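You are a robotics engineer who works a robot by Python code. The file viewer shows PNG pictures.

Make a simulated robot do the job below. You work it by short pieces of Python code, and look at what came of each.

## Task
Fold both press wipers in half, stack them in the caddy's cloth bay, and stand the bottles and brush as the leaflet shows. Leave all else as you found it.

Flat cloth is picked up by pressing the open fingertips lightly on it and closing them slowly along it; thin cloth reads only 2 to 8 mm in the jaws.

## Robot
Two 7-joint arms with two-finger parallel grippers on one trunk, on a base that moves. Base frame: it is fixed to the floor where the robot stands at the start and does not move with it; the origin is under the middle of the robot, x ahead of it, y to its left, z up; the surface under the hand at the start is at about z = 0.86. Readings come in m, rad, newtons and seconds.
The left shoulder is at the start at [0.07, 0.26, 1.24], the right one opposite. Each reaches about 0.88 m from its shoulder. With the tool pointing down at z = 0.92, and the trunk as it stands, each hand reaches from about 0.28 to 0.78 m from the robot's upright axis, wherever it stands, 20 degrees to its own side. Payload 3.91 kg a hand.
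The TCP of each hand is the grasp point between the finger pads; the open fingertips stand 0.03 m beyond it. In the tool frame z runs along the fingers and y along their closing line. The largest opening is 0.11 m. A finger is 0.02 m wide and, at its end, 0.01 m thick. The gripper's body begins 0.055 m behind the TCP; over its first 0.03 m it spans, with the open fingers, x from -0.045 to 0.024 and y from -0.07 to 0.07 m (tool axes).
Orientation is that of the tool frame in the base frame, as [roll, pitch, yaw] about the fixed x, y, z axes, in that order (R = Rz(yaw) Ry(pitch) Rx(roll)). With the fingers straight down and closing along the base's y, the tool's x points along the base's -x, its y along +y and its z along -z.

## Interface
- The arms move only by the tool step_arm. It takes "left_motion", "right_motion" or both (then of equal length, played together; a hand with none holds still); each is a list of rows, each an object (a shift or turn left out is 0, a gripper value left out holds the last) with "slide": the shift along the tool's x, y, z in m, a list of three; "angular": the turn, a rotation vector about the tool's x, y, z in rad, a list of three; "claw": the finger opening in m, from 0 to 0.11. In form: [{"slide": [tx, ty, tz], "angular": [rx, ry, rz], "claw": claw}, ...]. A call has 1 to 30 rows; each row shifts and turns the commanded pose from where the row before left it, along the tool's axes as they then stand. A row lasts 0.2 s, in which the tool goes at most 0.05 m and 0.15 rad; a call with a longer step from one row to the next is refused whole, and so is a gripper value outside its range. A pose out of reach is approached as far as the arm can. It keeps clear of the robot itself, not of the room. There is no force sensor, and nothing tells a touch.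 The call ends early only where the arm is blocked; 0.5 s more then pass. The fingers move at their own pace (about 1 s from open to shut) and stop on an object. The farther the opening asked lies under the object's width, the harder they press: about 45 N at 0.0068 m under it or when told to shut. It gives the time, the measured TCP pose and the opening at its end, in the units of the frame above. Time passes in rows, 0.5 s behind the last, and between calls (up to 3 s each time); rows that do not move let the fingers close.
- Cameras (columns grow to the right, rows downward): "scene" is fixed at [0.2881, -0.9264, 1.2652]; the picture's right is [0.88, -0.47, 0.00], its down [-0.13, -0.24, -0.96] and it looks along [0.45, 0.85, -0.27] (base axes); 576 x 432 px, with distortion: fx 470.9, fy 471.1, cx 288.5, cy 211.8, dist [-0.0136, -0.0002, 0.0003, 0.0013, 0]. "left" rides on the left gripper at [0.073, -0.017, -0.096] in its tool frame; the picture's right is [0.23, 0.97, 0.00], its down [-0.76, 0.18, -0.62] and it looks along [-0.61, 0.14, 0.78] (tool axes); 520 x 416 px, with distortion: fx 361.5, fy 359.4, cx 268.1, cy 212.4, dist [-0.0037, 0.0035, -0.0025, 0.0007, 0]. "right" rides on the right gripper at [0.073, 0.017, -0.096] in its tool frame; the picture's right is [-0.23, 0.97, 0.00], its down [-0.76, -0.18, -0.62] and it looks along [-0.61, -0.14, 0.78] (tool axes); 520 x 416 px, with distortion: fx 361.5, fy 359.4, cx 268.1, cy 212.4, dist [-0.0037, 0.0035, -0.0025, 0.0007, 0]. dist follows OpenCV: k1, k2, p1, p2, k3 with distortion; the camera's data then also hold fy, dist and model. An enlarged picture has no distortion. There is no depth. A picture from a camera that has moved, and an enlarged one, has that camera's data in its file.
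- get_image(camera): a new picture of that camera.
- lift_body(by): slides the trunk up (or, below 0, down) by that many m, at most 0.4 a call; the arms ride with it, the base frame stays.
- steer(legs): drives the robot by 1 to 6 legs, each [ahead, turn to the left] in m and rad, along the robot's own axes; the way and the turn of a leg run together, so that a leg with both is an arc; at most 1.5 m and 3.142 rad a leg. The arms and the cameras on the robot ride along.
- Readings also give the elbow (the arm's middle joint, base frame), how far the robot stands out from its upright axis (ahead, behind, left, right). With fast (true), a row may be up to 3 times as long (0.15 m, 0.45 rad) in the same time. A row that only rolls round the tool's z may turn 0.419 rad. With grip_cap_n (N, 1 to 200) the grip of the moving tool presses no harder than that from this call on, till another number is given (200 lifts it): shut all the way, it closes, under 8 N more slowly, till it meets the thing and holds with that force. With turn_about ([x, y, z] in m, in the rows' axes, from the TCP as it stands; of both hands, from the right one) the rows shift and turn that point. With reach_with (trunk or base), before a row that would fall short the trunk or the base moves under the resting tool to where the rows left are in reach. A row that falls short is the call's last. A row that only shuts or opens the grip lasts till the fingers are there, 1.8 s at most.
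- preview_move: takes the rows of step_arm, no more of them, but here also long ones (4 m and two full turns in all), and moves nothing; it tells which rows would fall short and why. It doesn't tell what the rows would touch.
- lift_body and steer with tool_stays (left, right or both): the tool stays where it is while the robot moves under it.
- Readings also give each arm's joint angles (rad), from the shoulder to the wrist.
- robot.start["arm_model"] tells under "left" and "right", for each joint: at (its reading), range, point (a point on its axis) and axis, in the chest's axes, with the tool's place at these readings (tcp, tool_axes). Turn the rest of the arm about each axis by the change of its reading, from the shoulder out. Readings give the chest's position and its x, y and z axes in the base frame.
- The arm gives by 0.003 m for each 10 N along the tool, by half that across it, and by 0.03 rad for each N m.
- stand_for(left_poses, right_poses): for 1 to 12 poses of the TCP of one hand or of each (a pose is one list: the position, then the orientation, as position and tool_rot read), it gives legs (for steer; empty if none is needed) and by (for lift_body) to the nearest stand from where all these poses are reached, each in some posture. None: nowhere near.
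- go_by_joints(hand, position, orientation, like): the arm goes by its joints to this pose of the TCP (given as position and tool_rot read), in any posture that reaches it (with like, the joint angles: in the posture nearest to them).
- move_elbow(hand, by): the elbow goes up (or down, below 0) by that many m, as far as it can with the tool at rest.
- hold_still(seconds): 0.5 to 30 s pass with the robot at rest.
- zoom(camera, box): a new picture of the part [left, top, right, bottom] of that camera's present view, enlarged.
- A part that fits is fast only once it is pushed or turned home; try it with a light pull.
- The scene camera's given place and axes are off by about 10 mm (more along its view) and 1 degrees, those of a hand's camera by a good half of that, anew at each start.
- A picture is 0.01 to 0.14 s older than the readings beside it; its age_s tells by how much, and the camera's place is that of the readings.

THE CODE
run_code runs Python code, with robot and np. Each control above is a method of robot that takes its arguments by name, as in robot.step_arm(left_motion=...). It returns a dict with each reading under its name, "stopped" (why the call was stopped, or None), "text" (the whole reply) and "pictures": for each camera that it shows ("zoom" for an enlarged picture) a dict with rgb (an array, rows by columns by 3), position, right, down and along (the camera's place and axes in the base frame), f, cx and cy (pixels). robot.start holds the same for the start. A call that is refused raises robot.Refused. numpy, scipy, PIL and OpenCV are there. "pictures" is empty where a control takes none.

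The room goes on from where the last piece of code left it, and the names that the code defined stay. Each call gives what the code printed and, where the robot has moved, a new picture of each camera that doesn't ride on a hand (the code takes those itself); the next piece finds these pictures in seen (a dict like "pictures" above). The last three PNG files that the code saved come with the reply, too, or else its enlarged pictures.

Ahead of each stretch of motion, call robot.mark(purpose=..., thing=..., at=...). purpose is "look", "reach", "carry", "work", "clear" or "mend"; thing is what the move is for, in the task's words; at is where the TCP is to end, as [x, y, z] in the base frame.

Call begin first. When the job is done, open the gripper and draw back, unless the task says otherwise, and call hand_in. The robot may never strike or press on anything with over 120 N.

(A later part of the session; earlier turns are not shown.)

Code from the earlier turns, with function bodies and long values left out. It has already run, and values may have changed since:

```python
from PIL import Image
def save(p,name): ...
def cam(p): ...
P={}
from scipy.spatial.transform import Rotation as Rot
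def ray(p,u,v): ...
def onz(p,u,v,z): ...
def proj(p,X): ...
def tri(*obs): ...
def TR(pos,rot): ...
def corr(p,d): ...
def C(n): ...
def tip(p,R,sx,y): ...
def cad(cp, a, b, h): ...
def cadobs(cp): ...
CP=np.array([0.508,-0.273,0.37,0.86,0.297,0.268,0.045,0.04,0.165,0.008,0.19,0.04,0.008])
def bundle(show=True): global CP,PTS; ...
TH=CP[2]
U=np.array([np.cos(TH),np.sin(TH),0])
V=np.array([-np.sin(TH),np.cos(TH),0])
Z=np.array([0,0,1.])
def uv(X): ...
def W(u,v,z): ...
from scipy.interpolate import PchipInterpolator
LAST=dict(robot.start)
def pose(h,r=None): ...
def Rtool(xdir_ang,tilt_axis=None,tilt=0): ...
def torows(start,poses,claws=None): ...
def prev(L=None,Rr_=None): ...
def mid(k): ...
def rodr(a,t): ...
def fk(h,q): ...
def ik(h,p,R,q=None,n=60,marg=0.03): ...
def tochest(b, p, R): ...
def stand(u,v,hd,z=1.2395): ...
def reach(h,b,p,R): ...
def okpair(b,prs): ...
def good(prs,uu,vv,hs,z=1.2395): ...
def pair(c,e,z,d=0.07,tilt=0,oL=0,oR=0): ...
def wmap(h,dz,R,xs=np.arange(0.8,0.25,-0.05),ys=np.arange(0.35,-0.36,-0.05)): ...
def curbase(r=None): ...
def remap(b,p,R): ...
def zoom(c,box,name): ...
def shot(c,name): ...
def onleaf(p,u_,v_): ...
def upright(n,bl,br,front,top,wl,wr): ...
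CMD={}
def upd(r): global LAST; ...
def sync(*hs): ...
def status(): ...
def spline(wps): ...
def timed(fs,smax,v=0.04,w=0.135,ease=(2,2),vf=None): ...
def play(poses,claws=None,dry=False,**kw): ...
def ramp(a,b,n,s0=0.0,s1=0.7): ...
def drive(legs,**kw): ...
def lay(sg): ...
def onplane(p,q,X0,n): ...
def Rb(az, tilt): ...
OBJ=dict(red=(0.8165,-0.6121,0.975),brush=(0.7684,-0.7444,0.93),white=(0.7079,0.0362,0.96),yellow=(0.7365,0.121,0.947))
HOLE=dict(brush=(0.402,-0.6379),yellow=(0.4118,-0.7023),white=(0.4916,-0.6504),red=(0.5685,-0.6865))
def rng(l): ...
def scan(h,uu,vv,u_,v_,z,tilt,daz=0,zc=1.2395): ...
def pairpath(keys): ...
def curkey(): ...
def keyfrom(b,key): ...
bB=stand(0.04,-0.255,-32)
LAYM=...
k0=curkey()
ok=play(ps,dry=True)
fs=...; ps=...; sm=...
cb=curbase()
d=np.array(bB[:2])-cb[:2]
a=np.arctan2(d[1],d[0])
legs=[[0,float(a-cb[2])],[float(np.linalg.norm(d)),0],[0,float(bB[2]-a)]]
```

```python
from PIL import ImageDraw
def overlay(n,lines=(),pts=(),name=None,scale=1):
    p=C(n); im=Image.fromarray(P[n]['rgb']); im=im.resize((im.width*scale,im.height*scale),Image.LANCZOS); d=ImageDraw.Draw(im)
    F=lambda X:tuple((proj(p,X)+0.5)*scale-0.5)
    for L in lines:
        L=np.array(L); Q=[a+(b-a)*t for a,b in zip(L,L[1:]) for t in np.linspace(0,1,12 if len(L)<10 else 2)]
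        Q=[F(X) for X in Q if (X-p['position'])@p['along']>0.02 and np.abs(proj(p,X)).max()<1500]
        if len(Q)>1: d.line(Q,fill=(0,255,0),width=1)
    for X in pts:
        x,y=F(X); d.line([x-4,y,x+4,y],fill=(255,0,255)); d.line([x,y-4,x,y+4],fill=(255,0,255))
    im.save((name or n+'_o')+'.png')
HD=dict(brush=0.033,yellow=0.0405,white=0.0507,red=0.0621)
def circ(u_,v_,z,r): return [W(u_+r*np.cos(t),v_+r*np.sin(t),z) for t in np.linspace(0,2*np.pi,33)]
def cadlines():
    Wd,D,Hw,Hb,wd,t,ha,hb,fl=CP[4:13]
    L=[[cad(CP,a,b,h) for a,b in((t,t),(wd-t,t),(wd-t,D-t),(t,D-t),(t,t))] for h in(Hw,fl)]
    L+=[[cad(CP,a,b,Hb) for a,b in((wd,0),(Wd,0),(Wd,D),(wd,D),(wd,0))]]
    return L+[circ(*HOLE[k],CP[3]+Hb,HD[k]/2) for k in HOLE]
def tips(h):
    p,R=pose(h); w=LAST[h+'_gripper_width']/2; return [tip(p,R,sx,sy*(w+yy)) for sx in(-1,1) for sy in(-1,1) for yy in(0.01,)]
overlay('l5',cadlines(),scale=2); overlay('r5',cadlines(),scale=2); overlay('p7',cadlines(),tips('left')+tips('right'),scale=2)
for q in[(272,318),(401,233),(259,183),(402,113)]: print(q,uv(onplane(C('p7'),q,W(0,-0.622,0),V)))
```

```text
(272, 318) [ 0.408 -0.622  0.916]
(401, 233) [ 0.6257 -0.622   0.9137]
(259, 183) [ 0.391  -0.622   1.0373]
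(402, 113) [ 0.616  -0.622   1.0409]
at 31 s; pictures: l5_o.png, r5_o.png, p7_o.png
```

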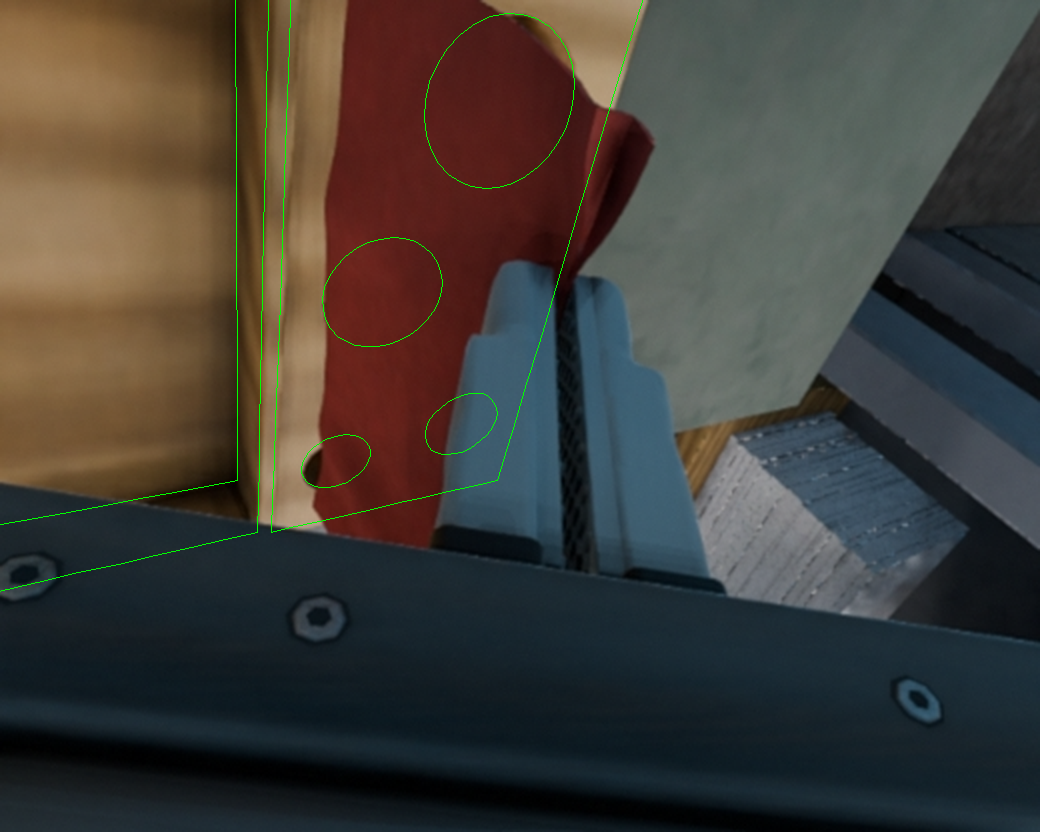

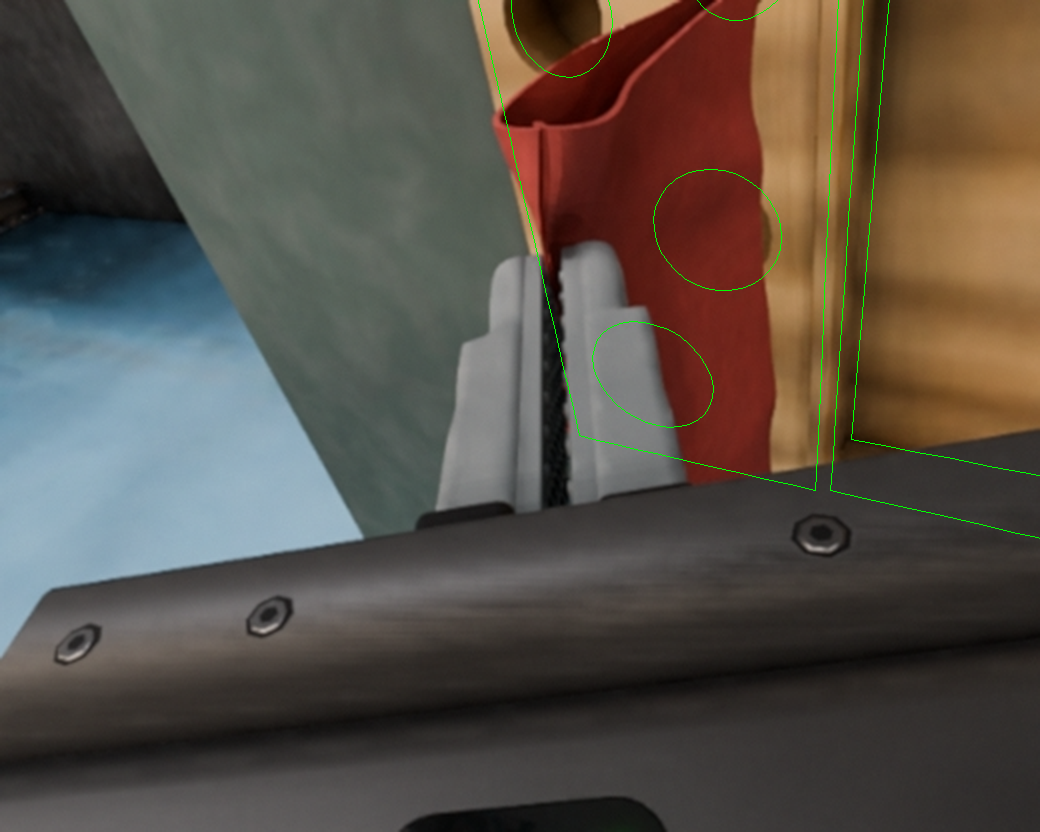

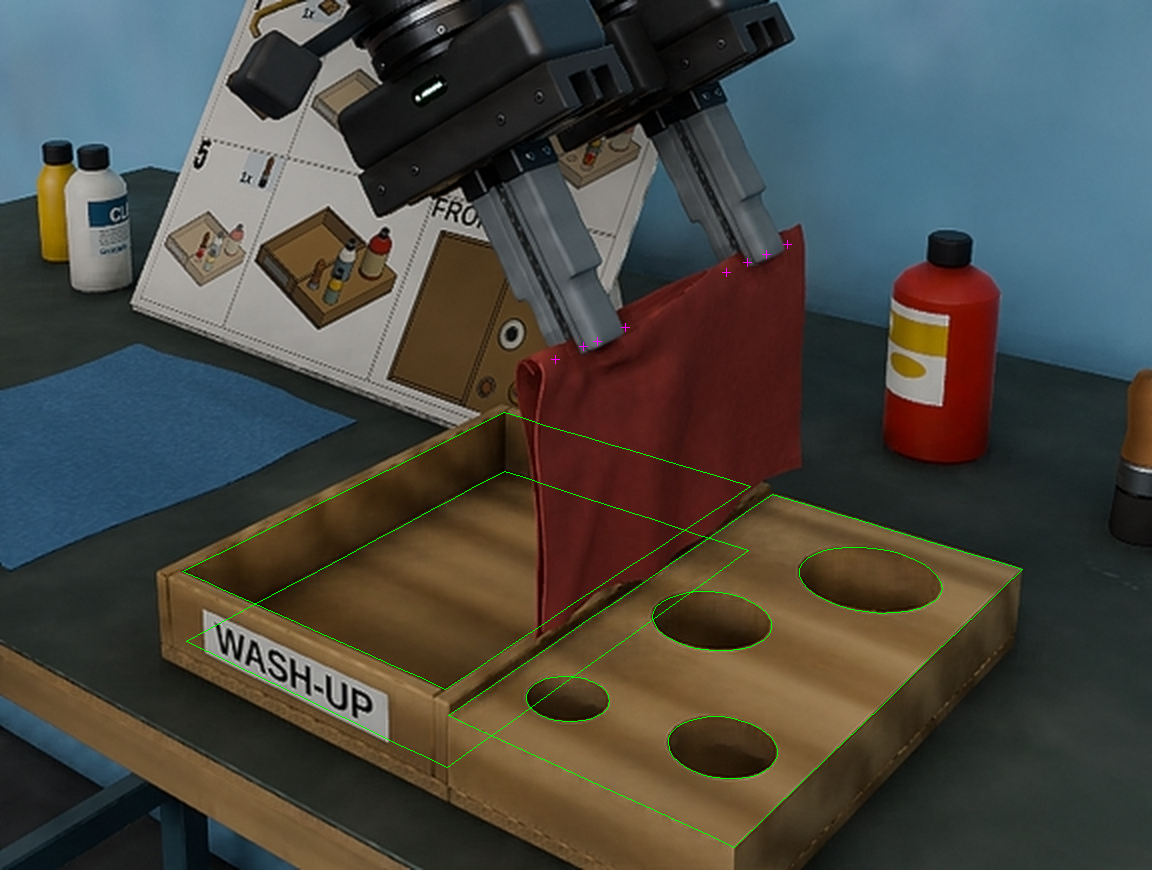

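```python
k0=curkey()
keys=[k0,[0.4915,-0.592,1.018,TH,-0.55],[0.491,-0.545,0.972,TH,-0.48],[0.491,-0.503,0.934,TH,-0.35],[0.491,-0.477,0.911,TH,-0.22]]
fs,sm=pairpath(keys); sv,ps=timed(fs,sm,v=0.016,w=0.05)
if play(ps,dry=True):
    robot.mark(purpose='carry',thing='red press wiper',at=[float(x) for x in ps['left'][-1][0]])
    play(ps); status(); shot('left','l6'); shot('right','r6'); zoom('scene',[205,220,425,385],'p8')
```

```text
16 rows: every row is in reach
left [ 0.5614 -0.4696  0.91  ] w 0.0027 err mm [ 0.4  0.9 -0.3] rot [-0.005  0.002 -0.003] [1.777, 0.211, -2.211, 1.663, -0.754, 0.061, 0.424]
right [ 0.4204 -0.471   0.9091] w 0.0027 err mm [-0.6 -0.5 -1.2] rot [ 0.001 -0.004 -0.001] [1.78, -0.257, -2.105, 1.719, -1.18, 0.08, 2.965]
t 34.5 base [ 0.0453 -0.257   1.2384] hd -31.1 [0.618, 0.284, 0.389, 0.33]
at 35 s; pictures: scene, l6.png, r6.png, p8.png
```

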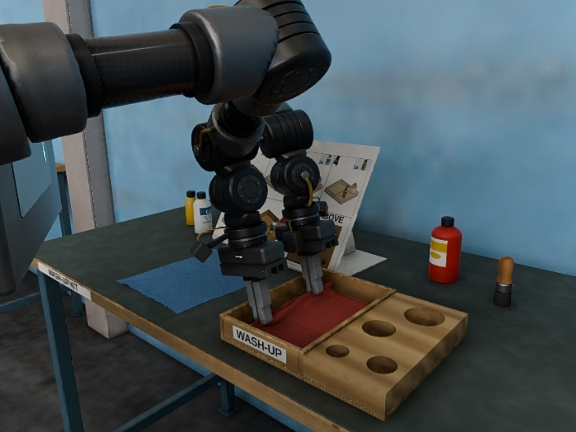

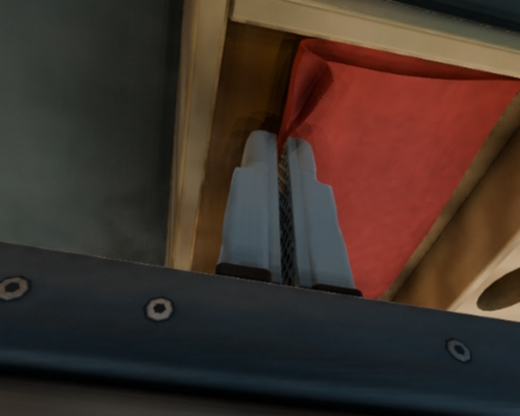

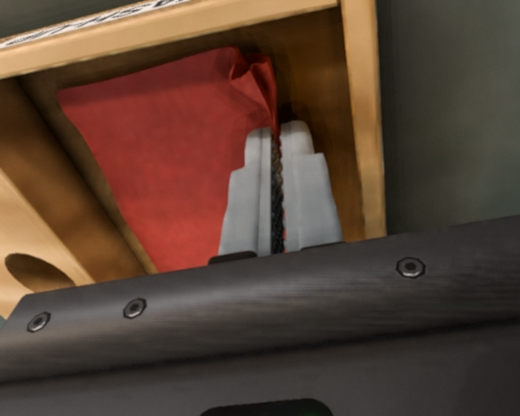

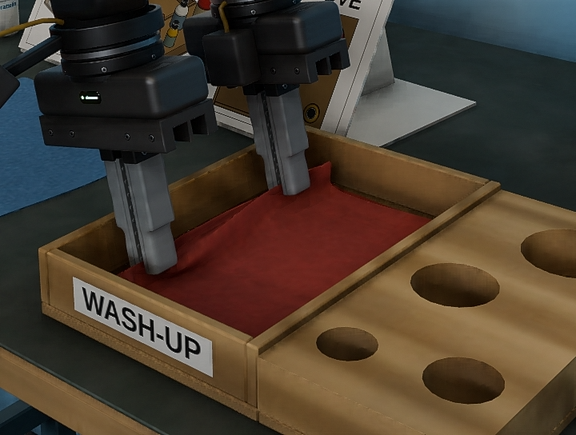

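```python
print([uv(onz(C('l6'),*q,0.870))[:2] for q in[(519,82),(450,190),(378,297),(400,58)]],[uv(onz(C('r6'),*q,0.870))[:2] for q in[(57,91),(110,185),(158,270),(150,70)]])
k0=curkey()
keys=[k0,[0.491,-0.474,0.945,TH,-0.2],[0.491,-0.50,1.0,TH+0.12,-0.12]]
fs,sm=pairpath(keys); sv,ps=timed(fs,sm,v=0.02,w=0.08)
for h in ps: ps[h]=[CMD[h]]+ps[h]
if play(ps,dry=True):
    robot.mark(purpose='clear',thing='red press wiper',at=[float(x) for x in ps['left'][-1][0]])
    n=len(ps['left']); play(ps,{h:[0.017]+[None]*(n-1) for h in ps}); status(); shot('left','l7'); shot('right','r7'); zoom('scene',[205,220,425,385],'p9')
```

```text
[array([ 0.6029, -0.5815]), array([ 0.5433, -0.5835]), array([ 0.4479, -0.5837]), array([ 0.6035, -0.5191])] [array([ 0.387 , -0.5783]), array([ 0.4404, -0.5813]), array([ 0.5121, -0.5854]), array([ 0.3854, -0.5274])]
9 rows: every row is in reach
left [ 0.56   -0.4869  0.9993] w 0.0166 err mm [-0.   1.1 -0.5] rot [ 0.002  0.002 -0.   ] [1.941, 0.12, -2.149, 1.6, -0.927, 0.29, 0.595]
right [ 0.4216 -0.5051  1.0015] w 0.0176 err mm [ 0.5 -0.3  1.7] rot [-0.    -0.002 -0.001] [1.955, -0.059, -1.988, 1.854, -1.164, 0.208, 2.78]
t 37.7 base [ 0.0453 -0.257   1.2402] hd -31.1 [0.623, 0.284, 0.352, 0.323]
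at 38 s; pictures: scene, l7.png, r7.png, p9.png
```

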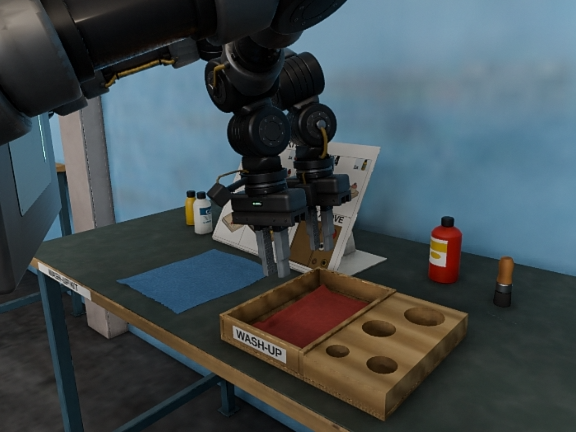

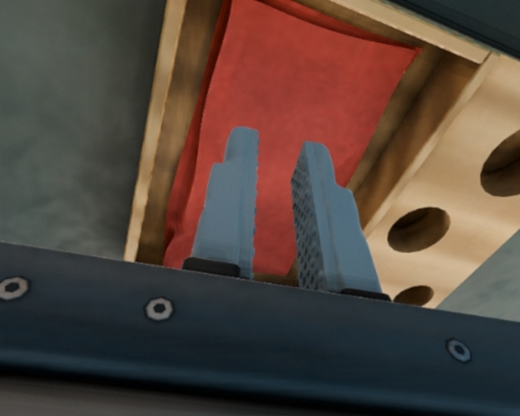

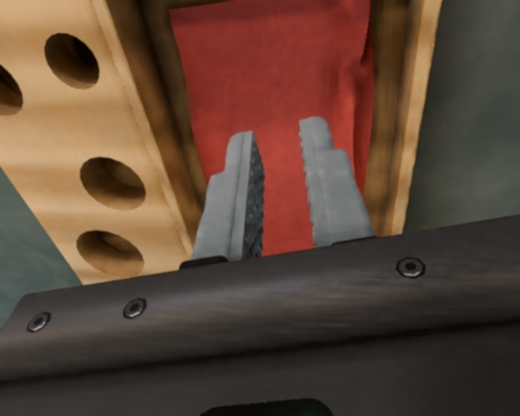

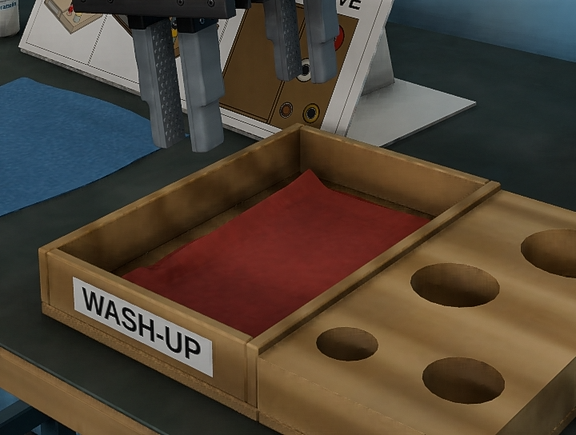

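```python
zoom('right',[0,20,200,290],'h1'); zoom('left',[360,110,520,320],'h2'); zoom('left',[130,0,430,240],'h3')
print([uv(onz(C('l7'),*q,0.872))[:2] for q in[(226,3),(195,110),(170,200),(163,255),(419,49),(350,180)]],[uv(onz(C('r7'),*q,0.872))[:2] for q in[(170,10),(205,178),(371,10),(375,100),(365,195)]])
```

```text
[array([ 0.5901, -0.4628]), array([ 0.5263, -0.4605]), array([ 0.4503, -0.4585]), array([ 0.3893, -0.4635]), array([ 0.604 , -0.5798]), array([ 0.5049, -0.5856])] [array([ 0.3847, -0.581 ]), array([ 0.5039, -0.5874]), array([ 0.3948, -0.467 ]), array([ 0.4467, -0.4609]), array([ 0.5235, -0.4626])]
at 38 s; pictures: h1.png, h2.png, h3.png
```

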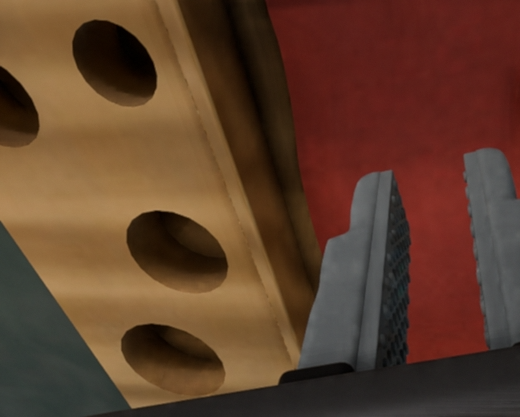

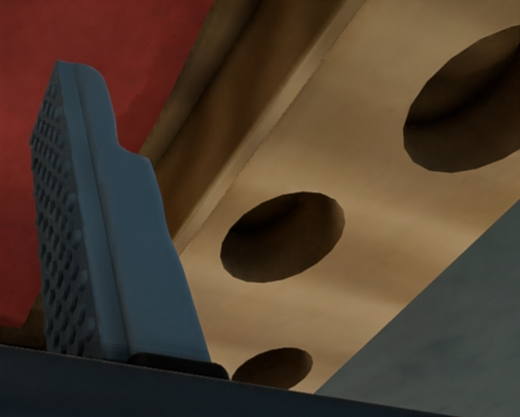

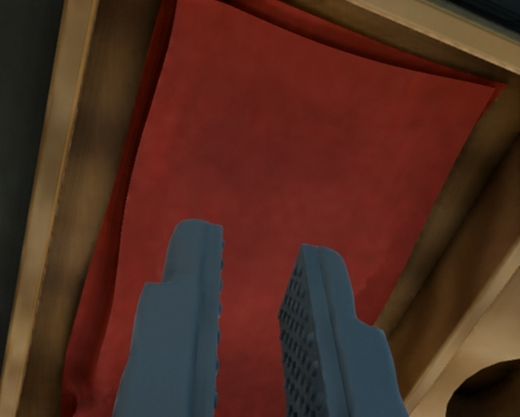

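```python
c,e=mid('blue'); c=c+0.002*U
robot.mark(purpose='reach',thing='blue press wiper',at=[float(x) for x in pair(c,e,0.889)[0][0]])
drive([[0,float(np.radians(25))]]); status()
k0=curkey(); cu=uv(c); ye=np.arctan2(e[1],e[0])
fs,sm=pairpath([k0,[cu[0],cu[1],0.955,ye,0]]); sv,ps=timed(fs,sm)
if play(ps,dry=True):
    n=len(sv); play(ps,{h:ramp(0.017,0.044,n) for h in ps}); status()
    shot('left','l8'); shot('right','r8'); zoom('scene',[108,200,288,325],'p10')
```

```text
left [ 0.6101 -0.2391  0.998 ] w 0.0166 err mm [0. 0. 0.] rot [0. 0. 0.] [1.941, 0.122, -2.147, 1.602, -0.929, 0.288, 0.595]
right [ 0.4926 -0.3154  1.0016] w 0.0176 err mm [0. 0. 0.] rot [0. 0. 0.] [1.953, -0.061, -1.988, 1.854, -1.164, 0.206, 2.78]
t 39.8 base [ 0.0455 -0.2534  1.241 ] hd -5.1 [0.622, 0.284, 0.353, 0.323]
10 rows: every row is in reach
left [ 0.5018 -0.137   0.9563] w 0.0438 err mm [0.5 0.4 1.3] rot [ 0.006 -0.001 -0.003] [1.869, 0.351, -2.093, 2.08, -1.082, 0.052, 1.724]
right [ 0.4951 -0.278   0.9535] w 0.0435 err mm [-1.4 -0.7 -1.5] rot [0.001 0.001 0.   ] [1.883, -0.12, -2.091, 1.742, -0.97, 0.22, 1.785]
t 42.3 base [ 0.0455 -0.2534  1.2413] hd -5.1 [0.507, 0.284, 0.437, 0.324]
at 42 s; pictures: scene, l8.png, r8.png, p10.png
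```

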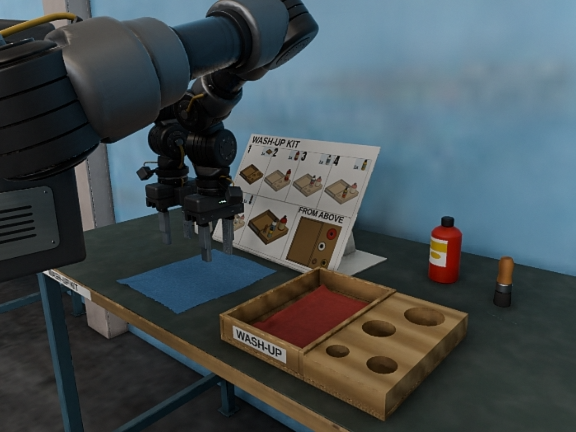

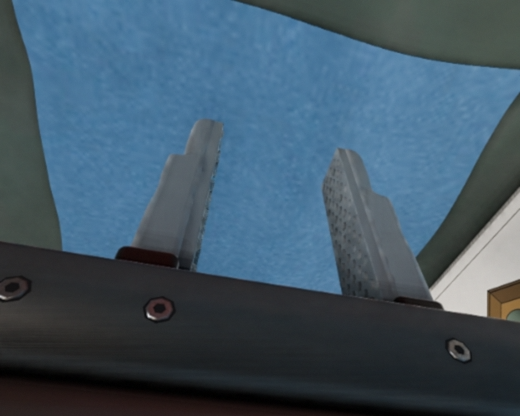

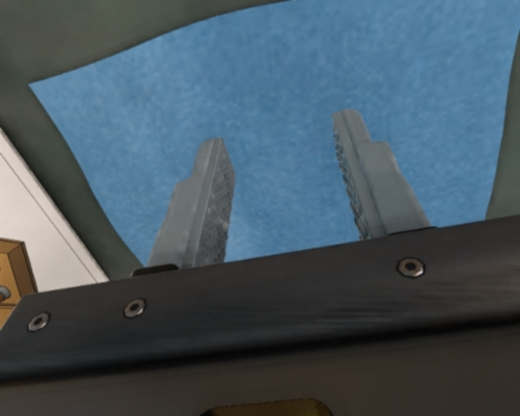

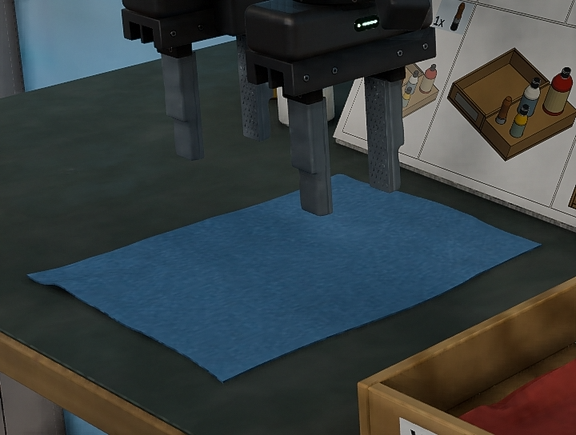

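```python
for n,pts in(('l8',[(19,3),(33,80),(45,170),(62,248),(519,94),(470,180),(418,260),(240,2),(370,43),(510,69)]),('r8',[(28,84),(70,150),(110,222),(143,264),(519,35),(503,130),(486,217),(140,45),(280,2)])):
    print(n,[tuple(uv(onz(C(n),*q,0.862))[:2].round(4).tolist()) for q in pts])
print(tri((C('r8'),28,84),(C('p10'),542,244)))
```

```text
l8 [(0.3771, -0.1152), (0.376, -0.1512), (0.3716, -0.2083), (0.371, -0.277), (0.6301, -0.1103), (0.6336, -0.1656), (0.6335, -0.2393), (0.4774, -0.0954), (0.5426, -0.1009), (0.6175, -0.0994)]
r8 [(0.6232, -0.3187), (0.6253, -0.278), (0.6324, -0.2203), (0.6304, -0.1748), (0.3744, -0.2765), (0.3749, -0.2239), (0.3771, -0.1559), (0.5562, -0.321), (0.4843, -0.321)]
(array([ 0.6986, -0.0659,  0.86  ]), [0.0005, 0.0005])
at 42 s; pictures: none, as the robot has not moved
```

```python
cB=W(0.5028,-0.2092,0); eB=Rot.from_euler('z',-0.034).apply(V)
a1=pair(cB,eB,0.905); a2=pair(cB,eB,0.889)
robot.mark(purpose='reach',thing='blue press wiper',at=[float(x) for x in a2[0][0]])
fs={h:spline([CMD[h],a1[i],a2[i]]) for i,h in enumerate(('left','right'))}
sv,ps=timed(fs,2,vf=lambda s:0.02 if s<1 else 0.007,ease=(1,2))
play(ps); status()
ez=[(pose(h)[0]-CMD[h][0])[2] for h in('left','right')]
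if min(ez)>0.0008 and max(ez)<0.007:
    robot.mark(purpose='work',thing='blue press wiper',at=[float(x) for x in CMD['left'][0]])
    rows=[{'claw':w} for w in(0.038,0.032,0.026,0.020,0.014,0.008,0.0)]
    r=upd(robot.step_arm(left_motion=rows,right_motion=rows)); status()
shot('left','l9'); shot('right','r9'); zoom('scene',[108,200,288,325],'p11')
```

```text
left [ 0.5057 -0.1403  0.8919] w 0.0438 err mm [ 0.5 -1.1  2.9] rot [ 0.006 -0.001 -0.005] [1.735, 0.314, -2.157, 1.986, -1.025, -0.061, 1.662]
right [ 0.4994 -0.2799  0.8925] w 0.0435 err mm [-1.  -0.8  3.5] rot [ 0.001  0.001 -0.001] [1.765, -0.152, -2.18, 1.66, -0.92, 0.138, 1.742]
t 43.9 base [ 0.0455 -0.2534  1.2396] hd -5.1 [0.511, 0.284, 0.425, 0.325]
left [ 0.5056 -0.1402  0.8922] w 0.0025 err mm [ 0.4 -1.   3.2] rot [-0.004  0.002 -0.001] [1.733, 0.323, -2.154, 1.99, -1.019, -0.065, 1.66]
right [ 0.4994 -0.2796  0.8925] w 0.0024 err mm [-1.  -0.5  3.5] rot [ 0.006 -0.003  0.001] [1.765, -0.15, -2.178, 1.663, -0.916, 0.133, 1.74]
t 47.1 base [ 0.0455 -0.2534  1.2394] hd -5.1 [0.511, 0.284, 0.429, 0.325]
at 47 s; pictures: scene, l9.png, r9.png, p11.png
```

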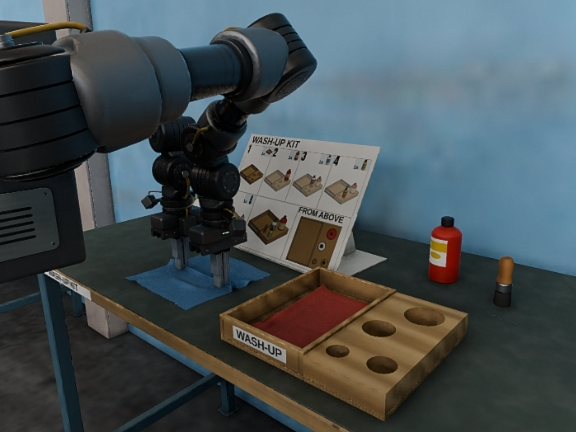

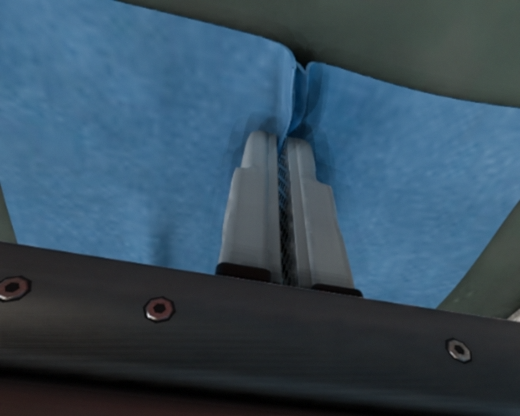

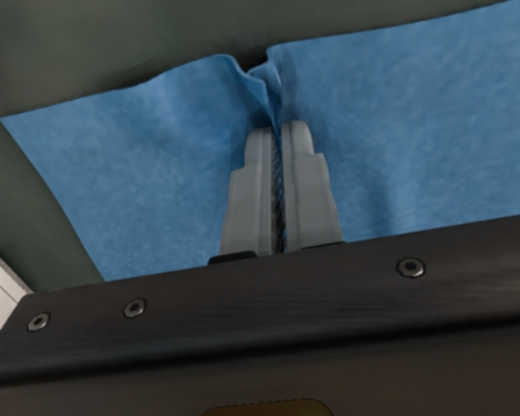

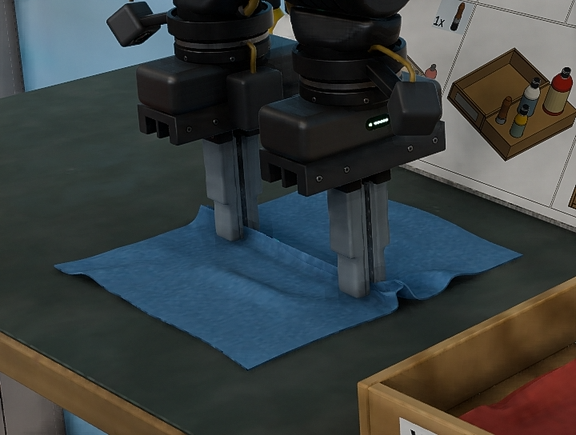

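```python
cb=curbase(); bB2=(cb[0],cb[1],TH+np.radians(-47),cb[3])
LAY2=[[0.49,-0.415,1.065,TH,0.58],[0.49,-0.455,1.027,TH,0.56],[0.49,-0.50,0.99,TH,0.48],[0.49,-0.542,0.946,TH,0.36],[0.49,-0.568,0.915,TH,0.22]]
k0=curkey(); k1=[k0[0],k0[1],0.985,k0[3],0]; kE=keyfrom(bB2,LAY2[0]); k2=[k0[0]-0.002,k0[1]+0.015,1.04,k0[3]-0.08,0.03]; print(kE)
fs,sm=pairpath([k0,k1,k2]+[keyfrom(bB2,k) for k in LAY2]); sv,ps=timed(fs,sm); ok=play(ps,dry=True)
if ok:
    fs,sm=pairpath([k0,k1,k2,kE]); sv,ps=timed(fs,sm,vf=lambda s:0.02 if s<2 else 0.03,w=0.12)
    robot.mark(purpose='work',thing='blue press wiper',at=[float(x) for x in ps['left'][-1][0]])
    play(ps); status(); shot('left','l10'); shot('right','r10'); zoom('scene',[70,130,290,310],'p12')
```

```text
[np.float64(0.48414602247864513), np.float64(-0.07645433505498908), 1.065, np.float64(1.1093047484373348), 0.58]
18 rows: every row is in reach
left [ 0.5466 -0.043   1.063 ] w 0.0027 err mm [-0.6 -1.1  2.9] rot [ 0.005  0.004 -0.   ] [2.124, 0.093, -2.492, 1.627, -1.321, 0.827, 0.351]
right [ 0.442  -0.1353  1.0609] w 0.0024 err mm [-1.   0.1  0.8] rot [ 0.001 -0.003  0.004] [1.745, -0.112, -1.648, 1.545, -0.986, 0.534, 2.578]
t 51.2 base [ 0.0455 -0.2534  1.2399] hd -5.1 [0.617, 0.284, 0.347, 0.323]
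at 52 s; pictures: scene, l10.png, r10.png, p12.png
```

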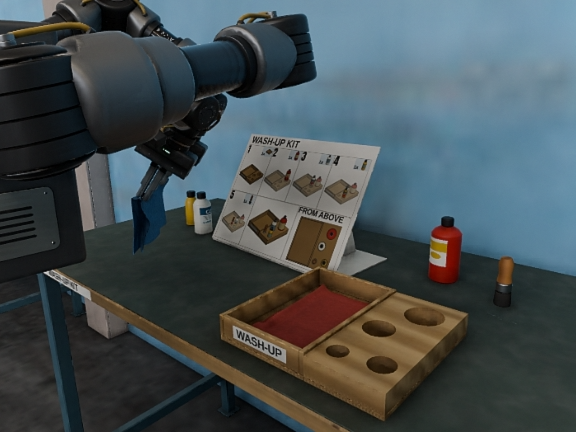

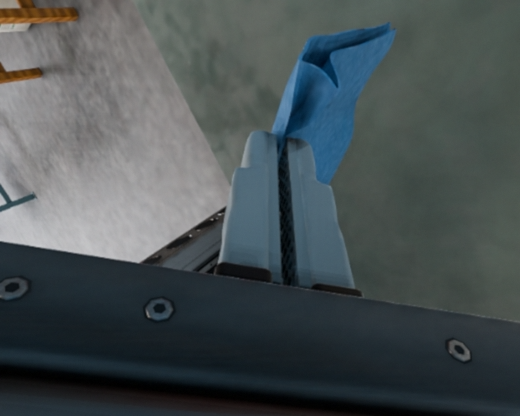

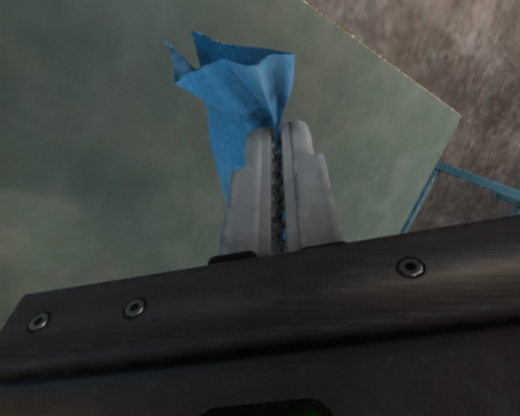

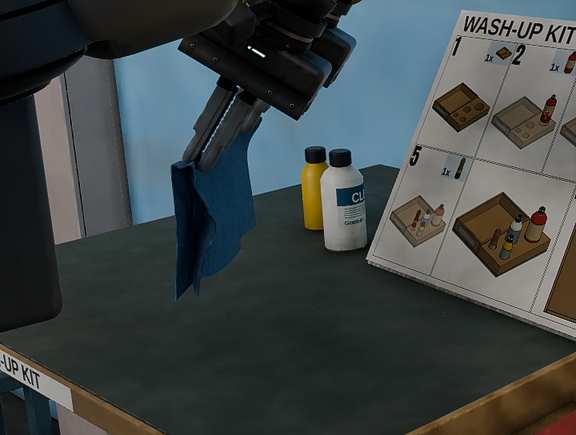

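```python
robot.mark(purpose='carry',thing='blue press wiper',at=[float(x) for x in pair(W(0.49,-0.568,0),U,0.915,tilt=0.22)[0][0]])
drive([[0,float(bB2[2]-curbase()[2]+0.012)]]); status(); print(curkey(),TH)
shot('left','l11'); shot('right','r11'); zoom('scene',[190,170,410,370],'p13')
```

```text
left [ 0.5624 -0.4264  1.0614] w 0.0027 err mm [0. 0. 0.] rot [0. 0. 0.] [2.124, 0.096, -2.489, 1.628, -1.323, 0.826, 0.354]
right [ 0.4226 -0.4274  1.0595] w 0.0024 err mm [0. 0. 0.] rot [0. 0. 0.] [1.742, -0.106, -1.646, 1.55, -0.984, 0.531, 2.58]
t 54.1 base [ 0.0471 -0.2535  1.2392] hd -46.9 [0.617, 0.284, 0.349, 0.323]
[np.float64(0.4923372095213934), np.float64(-0.4104191691747696), np.float64(1.0653907462185075), np.float64(0.38439995234918467), np.float64(0.5820944849528777)] 0.3772174804622152
at 56 s; pictures: scene, l11.png, r11.png, p13.png
```

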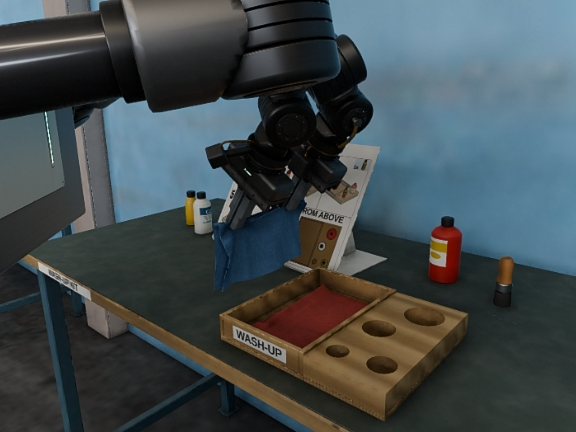

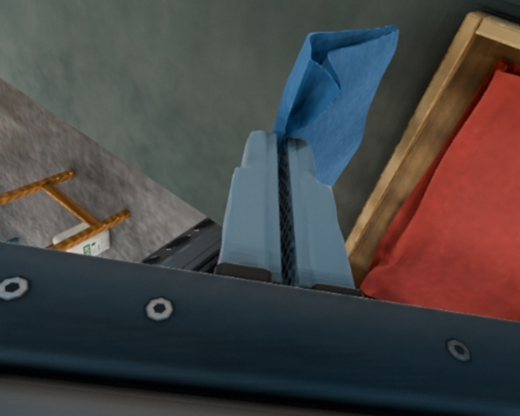

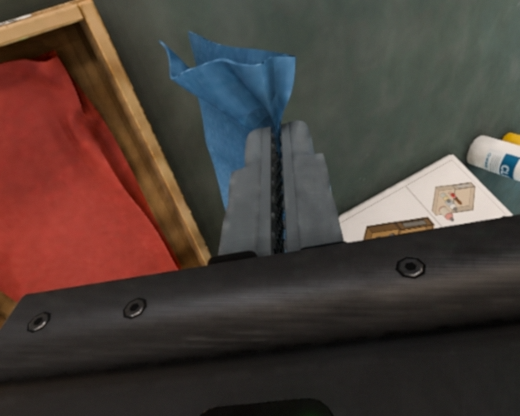

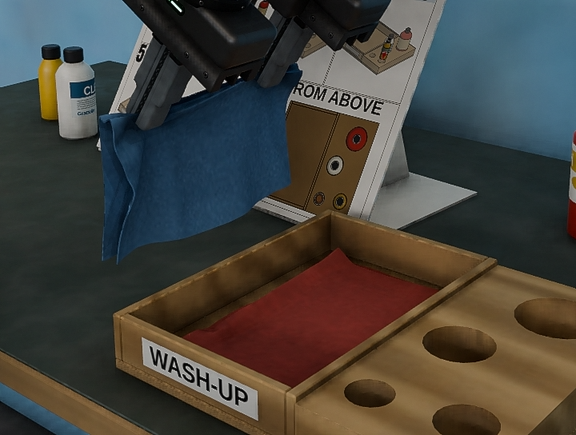

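```python
for a,b in((('p13',103,261),('r11',189,32)),(('p13',117,263),('r11',159,41)),(('p13',291,186),('l11',398,27)),(('p13',100,116),('r11',295,56)),(('p13',301,70),('l11',309,35))):
    X,e=tri((C(a[0]),*a[1:]),(C(b[0]),*b[1:])); print(uv(X),e)
zoom('left',[240,10,420,200],'h4'); zoom('right',[130,10,320,200],'h5'); zoom('scene',[205,190,315,300],'p14')
```

```text
[ 0.3894 -0.3952  0.9226] [0.0002, 0.0002]
[ 0.3871 -0.4154  0.9277] [0.0007, 0.0007]
[ 0.6035 -0.4074  0.9228] [0.001, 0.001]
[ 0.3868 -0.4049  1.0423] [0.0008, 0.0008]
[ 0.6089 -0.4115  1.0339] [0.0033, 0.0033]
at 56 s; pictures: h4.png, h5.png, p14.png
```

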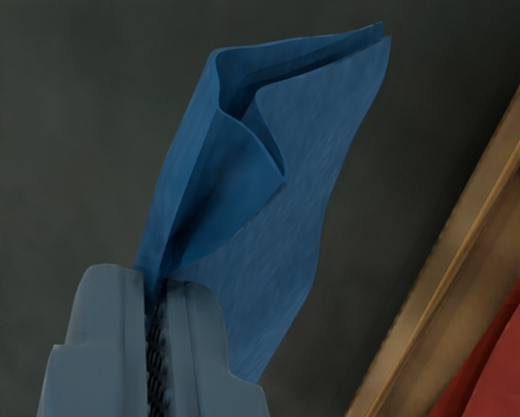

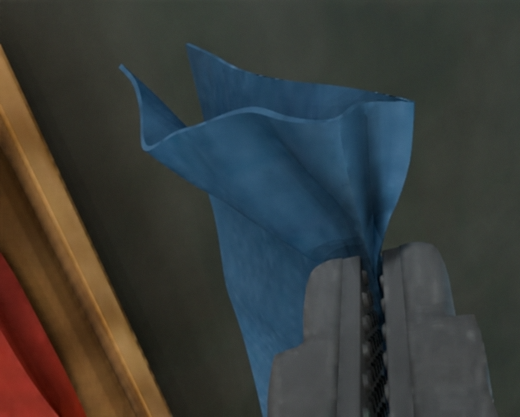

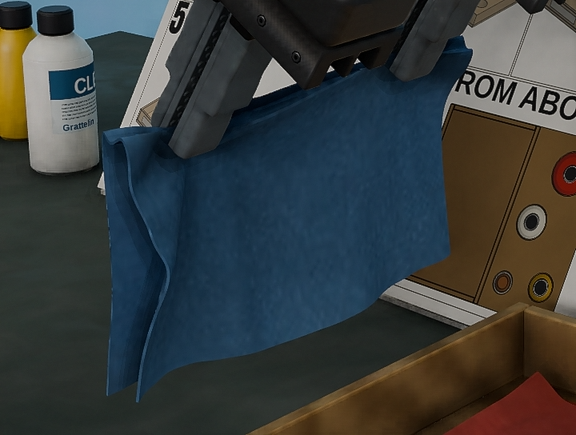

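```python
k0=curkey()
keys=[k0,[0.4885,-0.425,1.034,TH,0.57],[0.488,-0.458,1.015,TH,0.55],[0.488,-0.50,0.984,TH,0.48],[0.488,-0.542,0.944,TH,0.36],[0.488,-0.568,0.915,TH,0.22]]
fs,sm=pairpath(keys); sv,ps=timed(fs,sm,v=0.016,w=0.05)
if play(ps,dry=True):
    robot.mark(purpose='carry',thing='blue press wiper',at=[float(x) for x in ps['left'][-1][0]])
    play(ps); status(); shot('left','l12'); shot('right','r12'); zoom('scene',[205,220,425,385],'p15')
```

```text
16 rows: every row is in reach
left [ 0.5568 -0.5747  0.9133] w 0.0027 err mm [-1.2 -0.1 -1. ] rot [ 0.003 -0.003  0.004] [1.721, 0.017, -2.288, 1.15, -1.183, 0.497, 0.356]
right [ 0.4169 -0.5756  0.9144] w 0.0024 err mm [-1.1 -1.1  0.1] rot [0.006 0.    0.003] [1.656, -0.087, -1.995, 1.391, -1.011, 0.332, 2.285]
t 59.7 base [ 0.0471 -0.2535  1.2435] hd -46.9 [0.67, 0.284, 0.331, 0.323]
at 60 s; pictures: scene, l12.png, r12.png, p15.png
```

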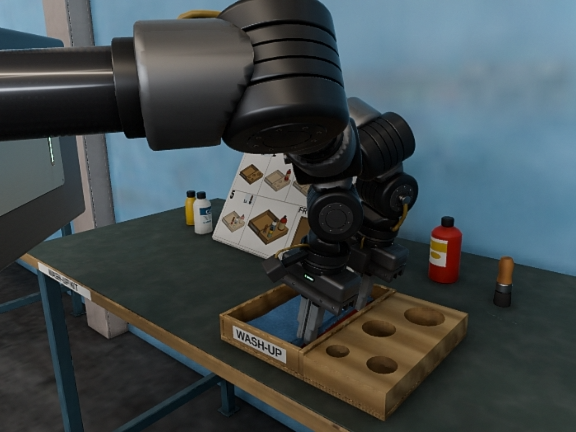

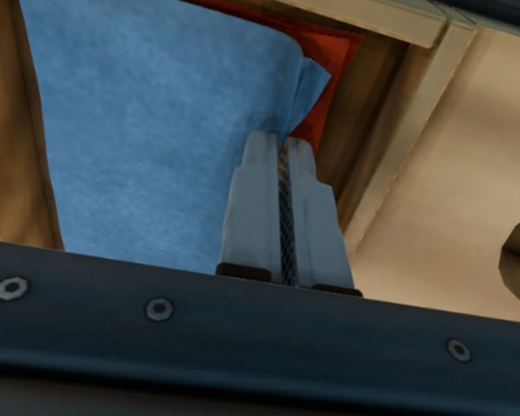

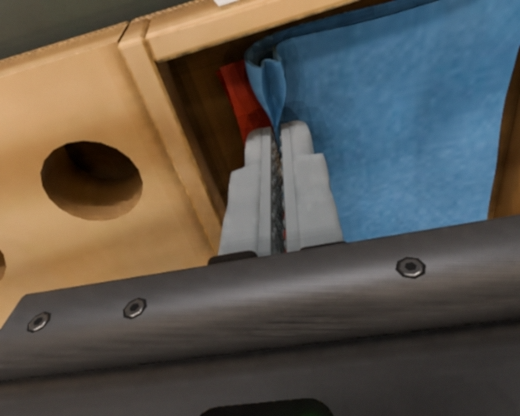

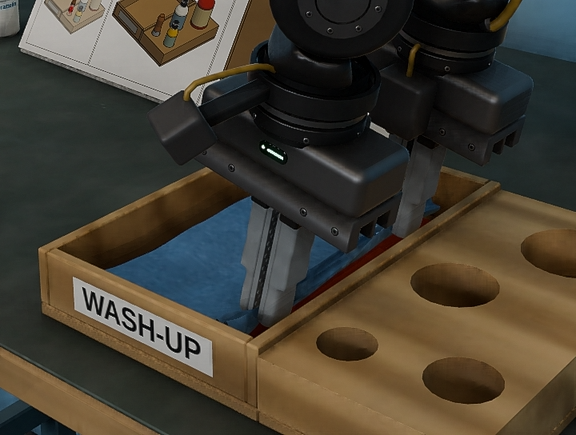

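```python
print([uv(onz(C('l12'),*q,0.877))[:2] for q in[(20,3),(40,110),(64,248),(230,17)]],[uv(onz(C('r12'),*q,0.877))[:2] for q in[(519,50),(498,130),(488,218),(370,8)]])
k0=curkey()
keys=[k0,[0.488,-0.571,0.949,TH,0.2],[0.485,-0.555,1.02,TH+0.1,0.1]]
fs,sm=pairpath(keys); sv,ps=timed(fs,sm,v=0.022,w=0.08)
for h in ps: ps[h]=[CMD[h]]+ps[h]
if play(ps,dry=True):
    robot.mark(purpose='clear',thing='blue press wiper',at=[float(x) for x in ps['left'][-1][0]])
    n=len(ps['left']); play(ps,{h:[0.017]+[None]*(n-1) for h in ps}); status(); shot('left','l13'); shot('right','r13'); zoom('scene',[205,220,425,385],'p16')
```

```text
[array([ 0.5818, -0.456 ]), array([ 0.5378, -0.4568]), array([ 0.4466, -0.4572]), array([ 0.5994, -0.5384])] [array([ 0.4101, -0.4615]), array([ 0.4468, -0.4643]), array([ 0.506 , -0.4598]), array([ 0.3769, -0.5262])]
9 rows: every row is in reach
left [ 0.5553 -0.5516  1.0207] w 0.0177 err mm [ 0.3 -0.6  0.8] rot [ 0.004 -0.002 -0.004] [1.93, 0.225, -2.105, 1.487, -1.246, 0.438, 0.552]
right [ 0.4128 -0.5677  1.0199] w 0.0176 err mm [-2.8 -2.7  0. ] rot [ 0.003 -0.004 -0.001] [1.894, -0.115, -1.911, 1.517, -1.133, 0.415, 2.321]
t 62.5 base [ 0.0471 -0.2535  1.2401] hd -46.9 [0.632, 0.284, 0.397, 0.323]
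at 62 s; pictures: scene, l13.png, r13.png, p16.png
```

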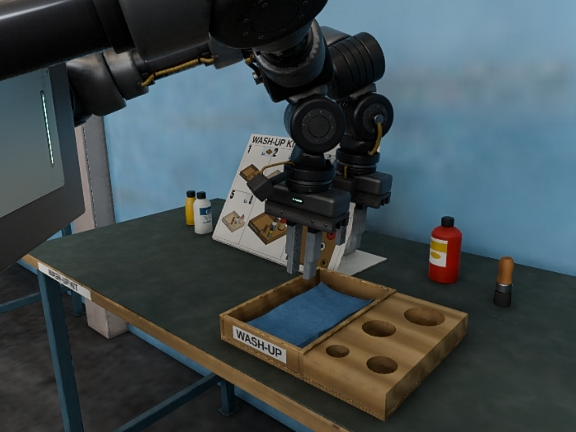

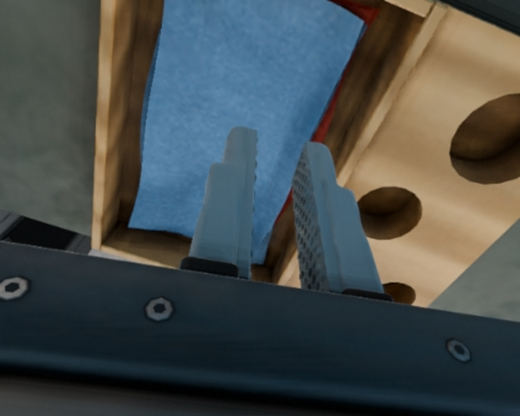

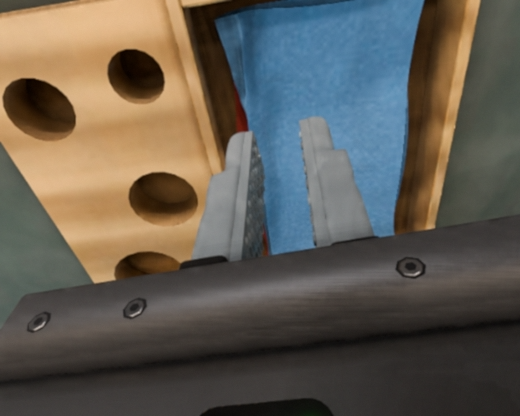

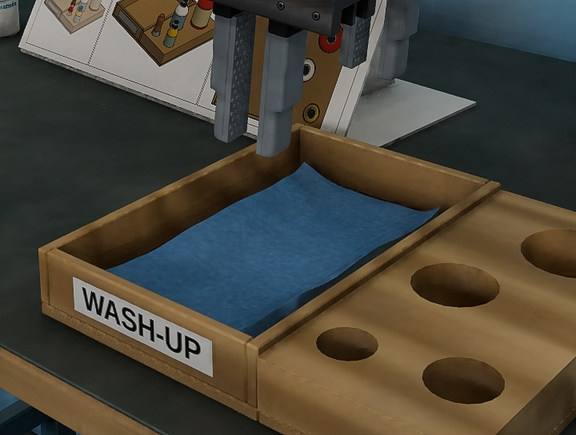

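```python
cb=curbase()
def shoulder(h): return np.array([cb[0],cb[1],0])+Rot.from_euler('z',cb[2]).apply([0.07,0.26 if h=='left' else -0.26,0])
OBJ=dict(red=(0.8165,-0.6121,0.952),brush=(0.7684,-0.7444,0.935),white=(0.7079,0.0362,0.945),yellow=(0.7365,0.121,0.935))
for k in OBJ:
    for nm,(u_,v_) in(('pick',OBJ[k][:2]),('place',HOLE[k])):
        d=uv(W(u_,v_,0)-shoulder('left')); az=np.degrees(np.arctan2(d[1],d[0]))
        print(k,nm,'az',round(az),'dist',round(np.hypot(*d[:2]),3),[(t,[round(reach('left',cb,W(u_,v_,OBJ[k][2]+dz),Rb(az,t))[1],3).item() for dz in(0,0.07)]) for t in(0,0.2,0.4,0.6,0.8)])
zoom('right',[0,30,220,290],'h6'); zoom('left',[340,80,520,320],'h7'); zoom('scene',[415,208,475,290],'h8')
```

```text
red pick az -42 dist 0.72 [(0, [0.076, 0.08]), (0.2, [0.03, 0.031]), (0.4, [0.0, 0.0]), (0.6, [0.0, 0.0]), (0.8, [0.0, 0.0])]
red place az -63 dist 0.628 [(0, [0.0, 0.0]), (0.2, [0.0, 0.0]), (0.4, [0.0, 0.0]), (0.6, [0.0, 0.0]), (0.8, [0.0, 0.0])]
brush pick az -52 dist 0.784 [(0, [0.141, 0.125]), (0.2, [0.088, 0.084]), (0.4, [0.047, 0.044]), (0.6, [0.011, 0.003]), (0.8, [0.0, 0.0])]
brush place az -77 dist 0.524 [(0, [0.0, 0.0]), (0.2, [0.0, 0.0]), (0.4, [0.0, 0.0]), (0.6, [0.0, 0.0]), (0.8, [0.0, 0.0])]
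white pick az 21 dist 0.454 [(0, [0.0, 0.0]), (0.2, [0.0, 0.0]), (0.4, [0.0, 0.0]), (0.6, [0.0, 0.0]), (0.8, [0.0, 0.0])]
white place az -68 dist 0.563 [(0, [0.0, 0.0]), (0.2, [0.0, 0.0]), (0.4, [0.0, 0.0]), (0.6, [0.0, 0.0]), (0.8, [0.0, 0.0])]
yellow pick az 29 dist 0.515 [(0, [0.0, 0.0]), (0.2, [0.0, 0.0]), (0.4, [0.0, 0.0]), (0.6, [0.0, 0.0]), (0.8, [0.0, 0.0])]
yellow place az -78 dist 0.589 [(0, [0.0, 0.0]), (0.2, [0.0, 0.0]), (0.4, [0.0, 0.0]), (0.6, [0.0, 0.0]), (0.8, [0.0, 0.0])]
at 62 s; pictures: h6.png, h7.png, h8.png
```

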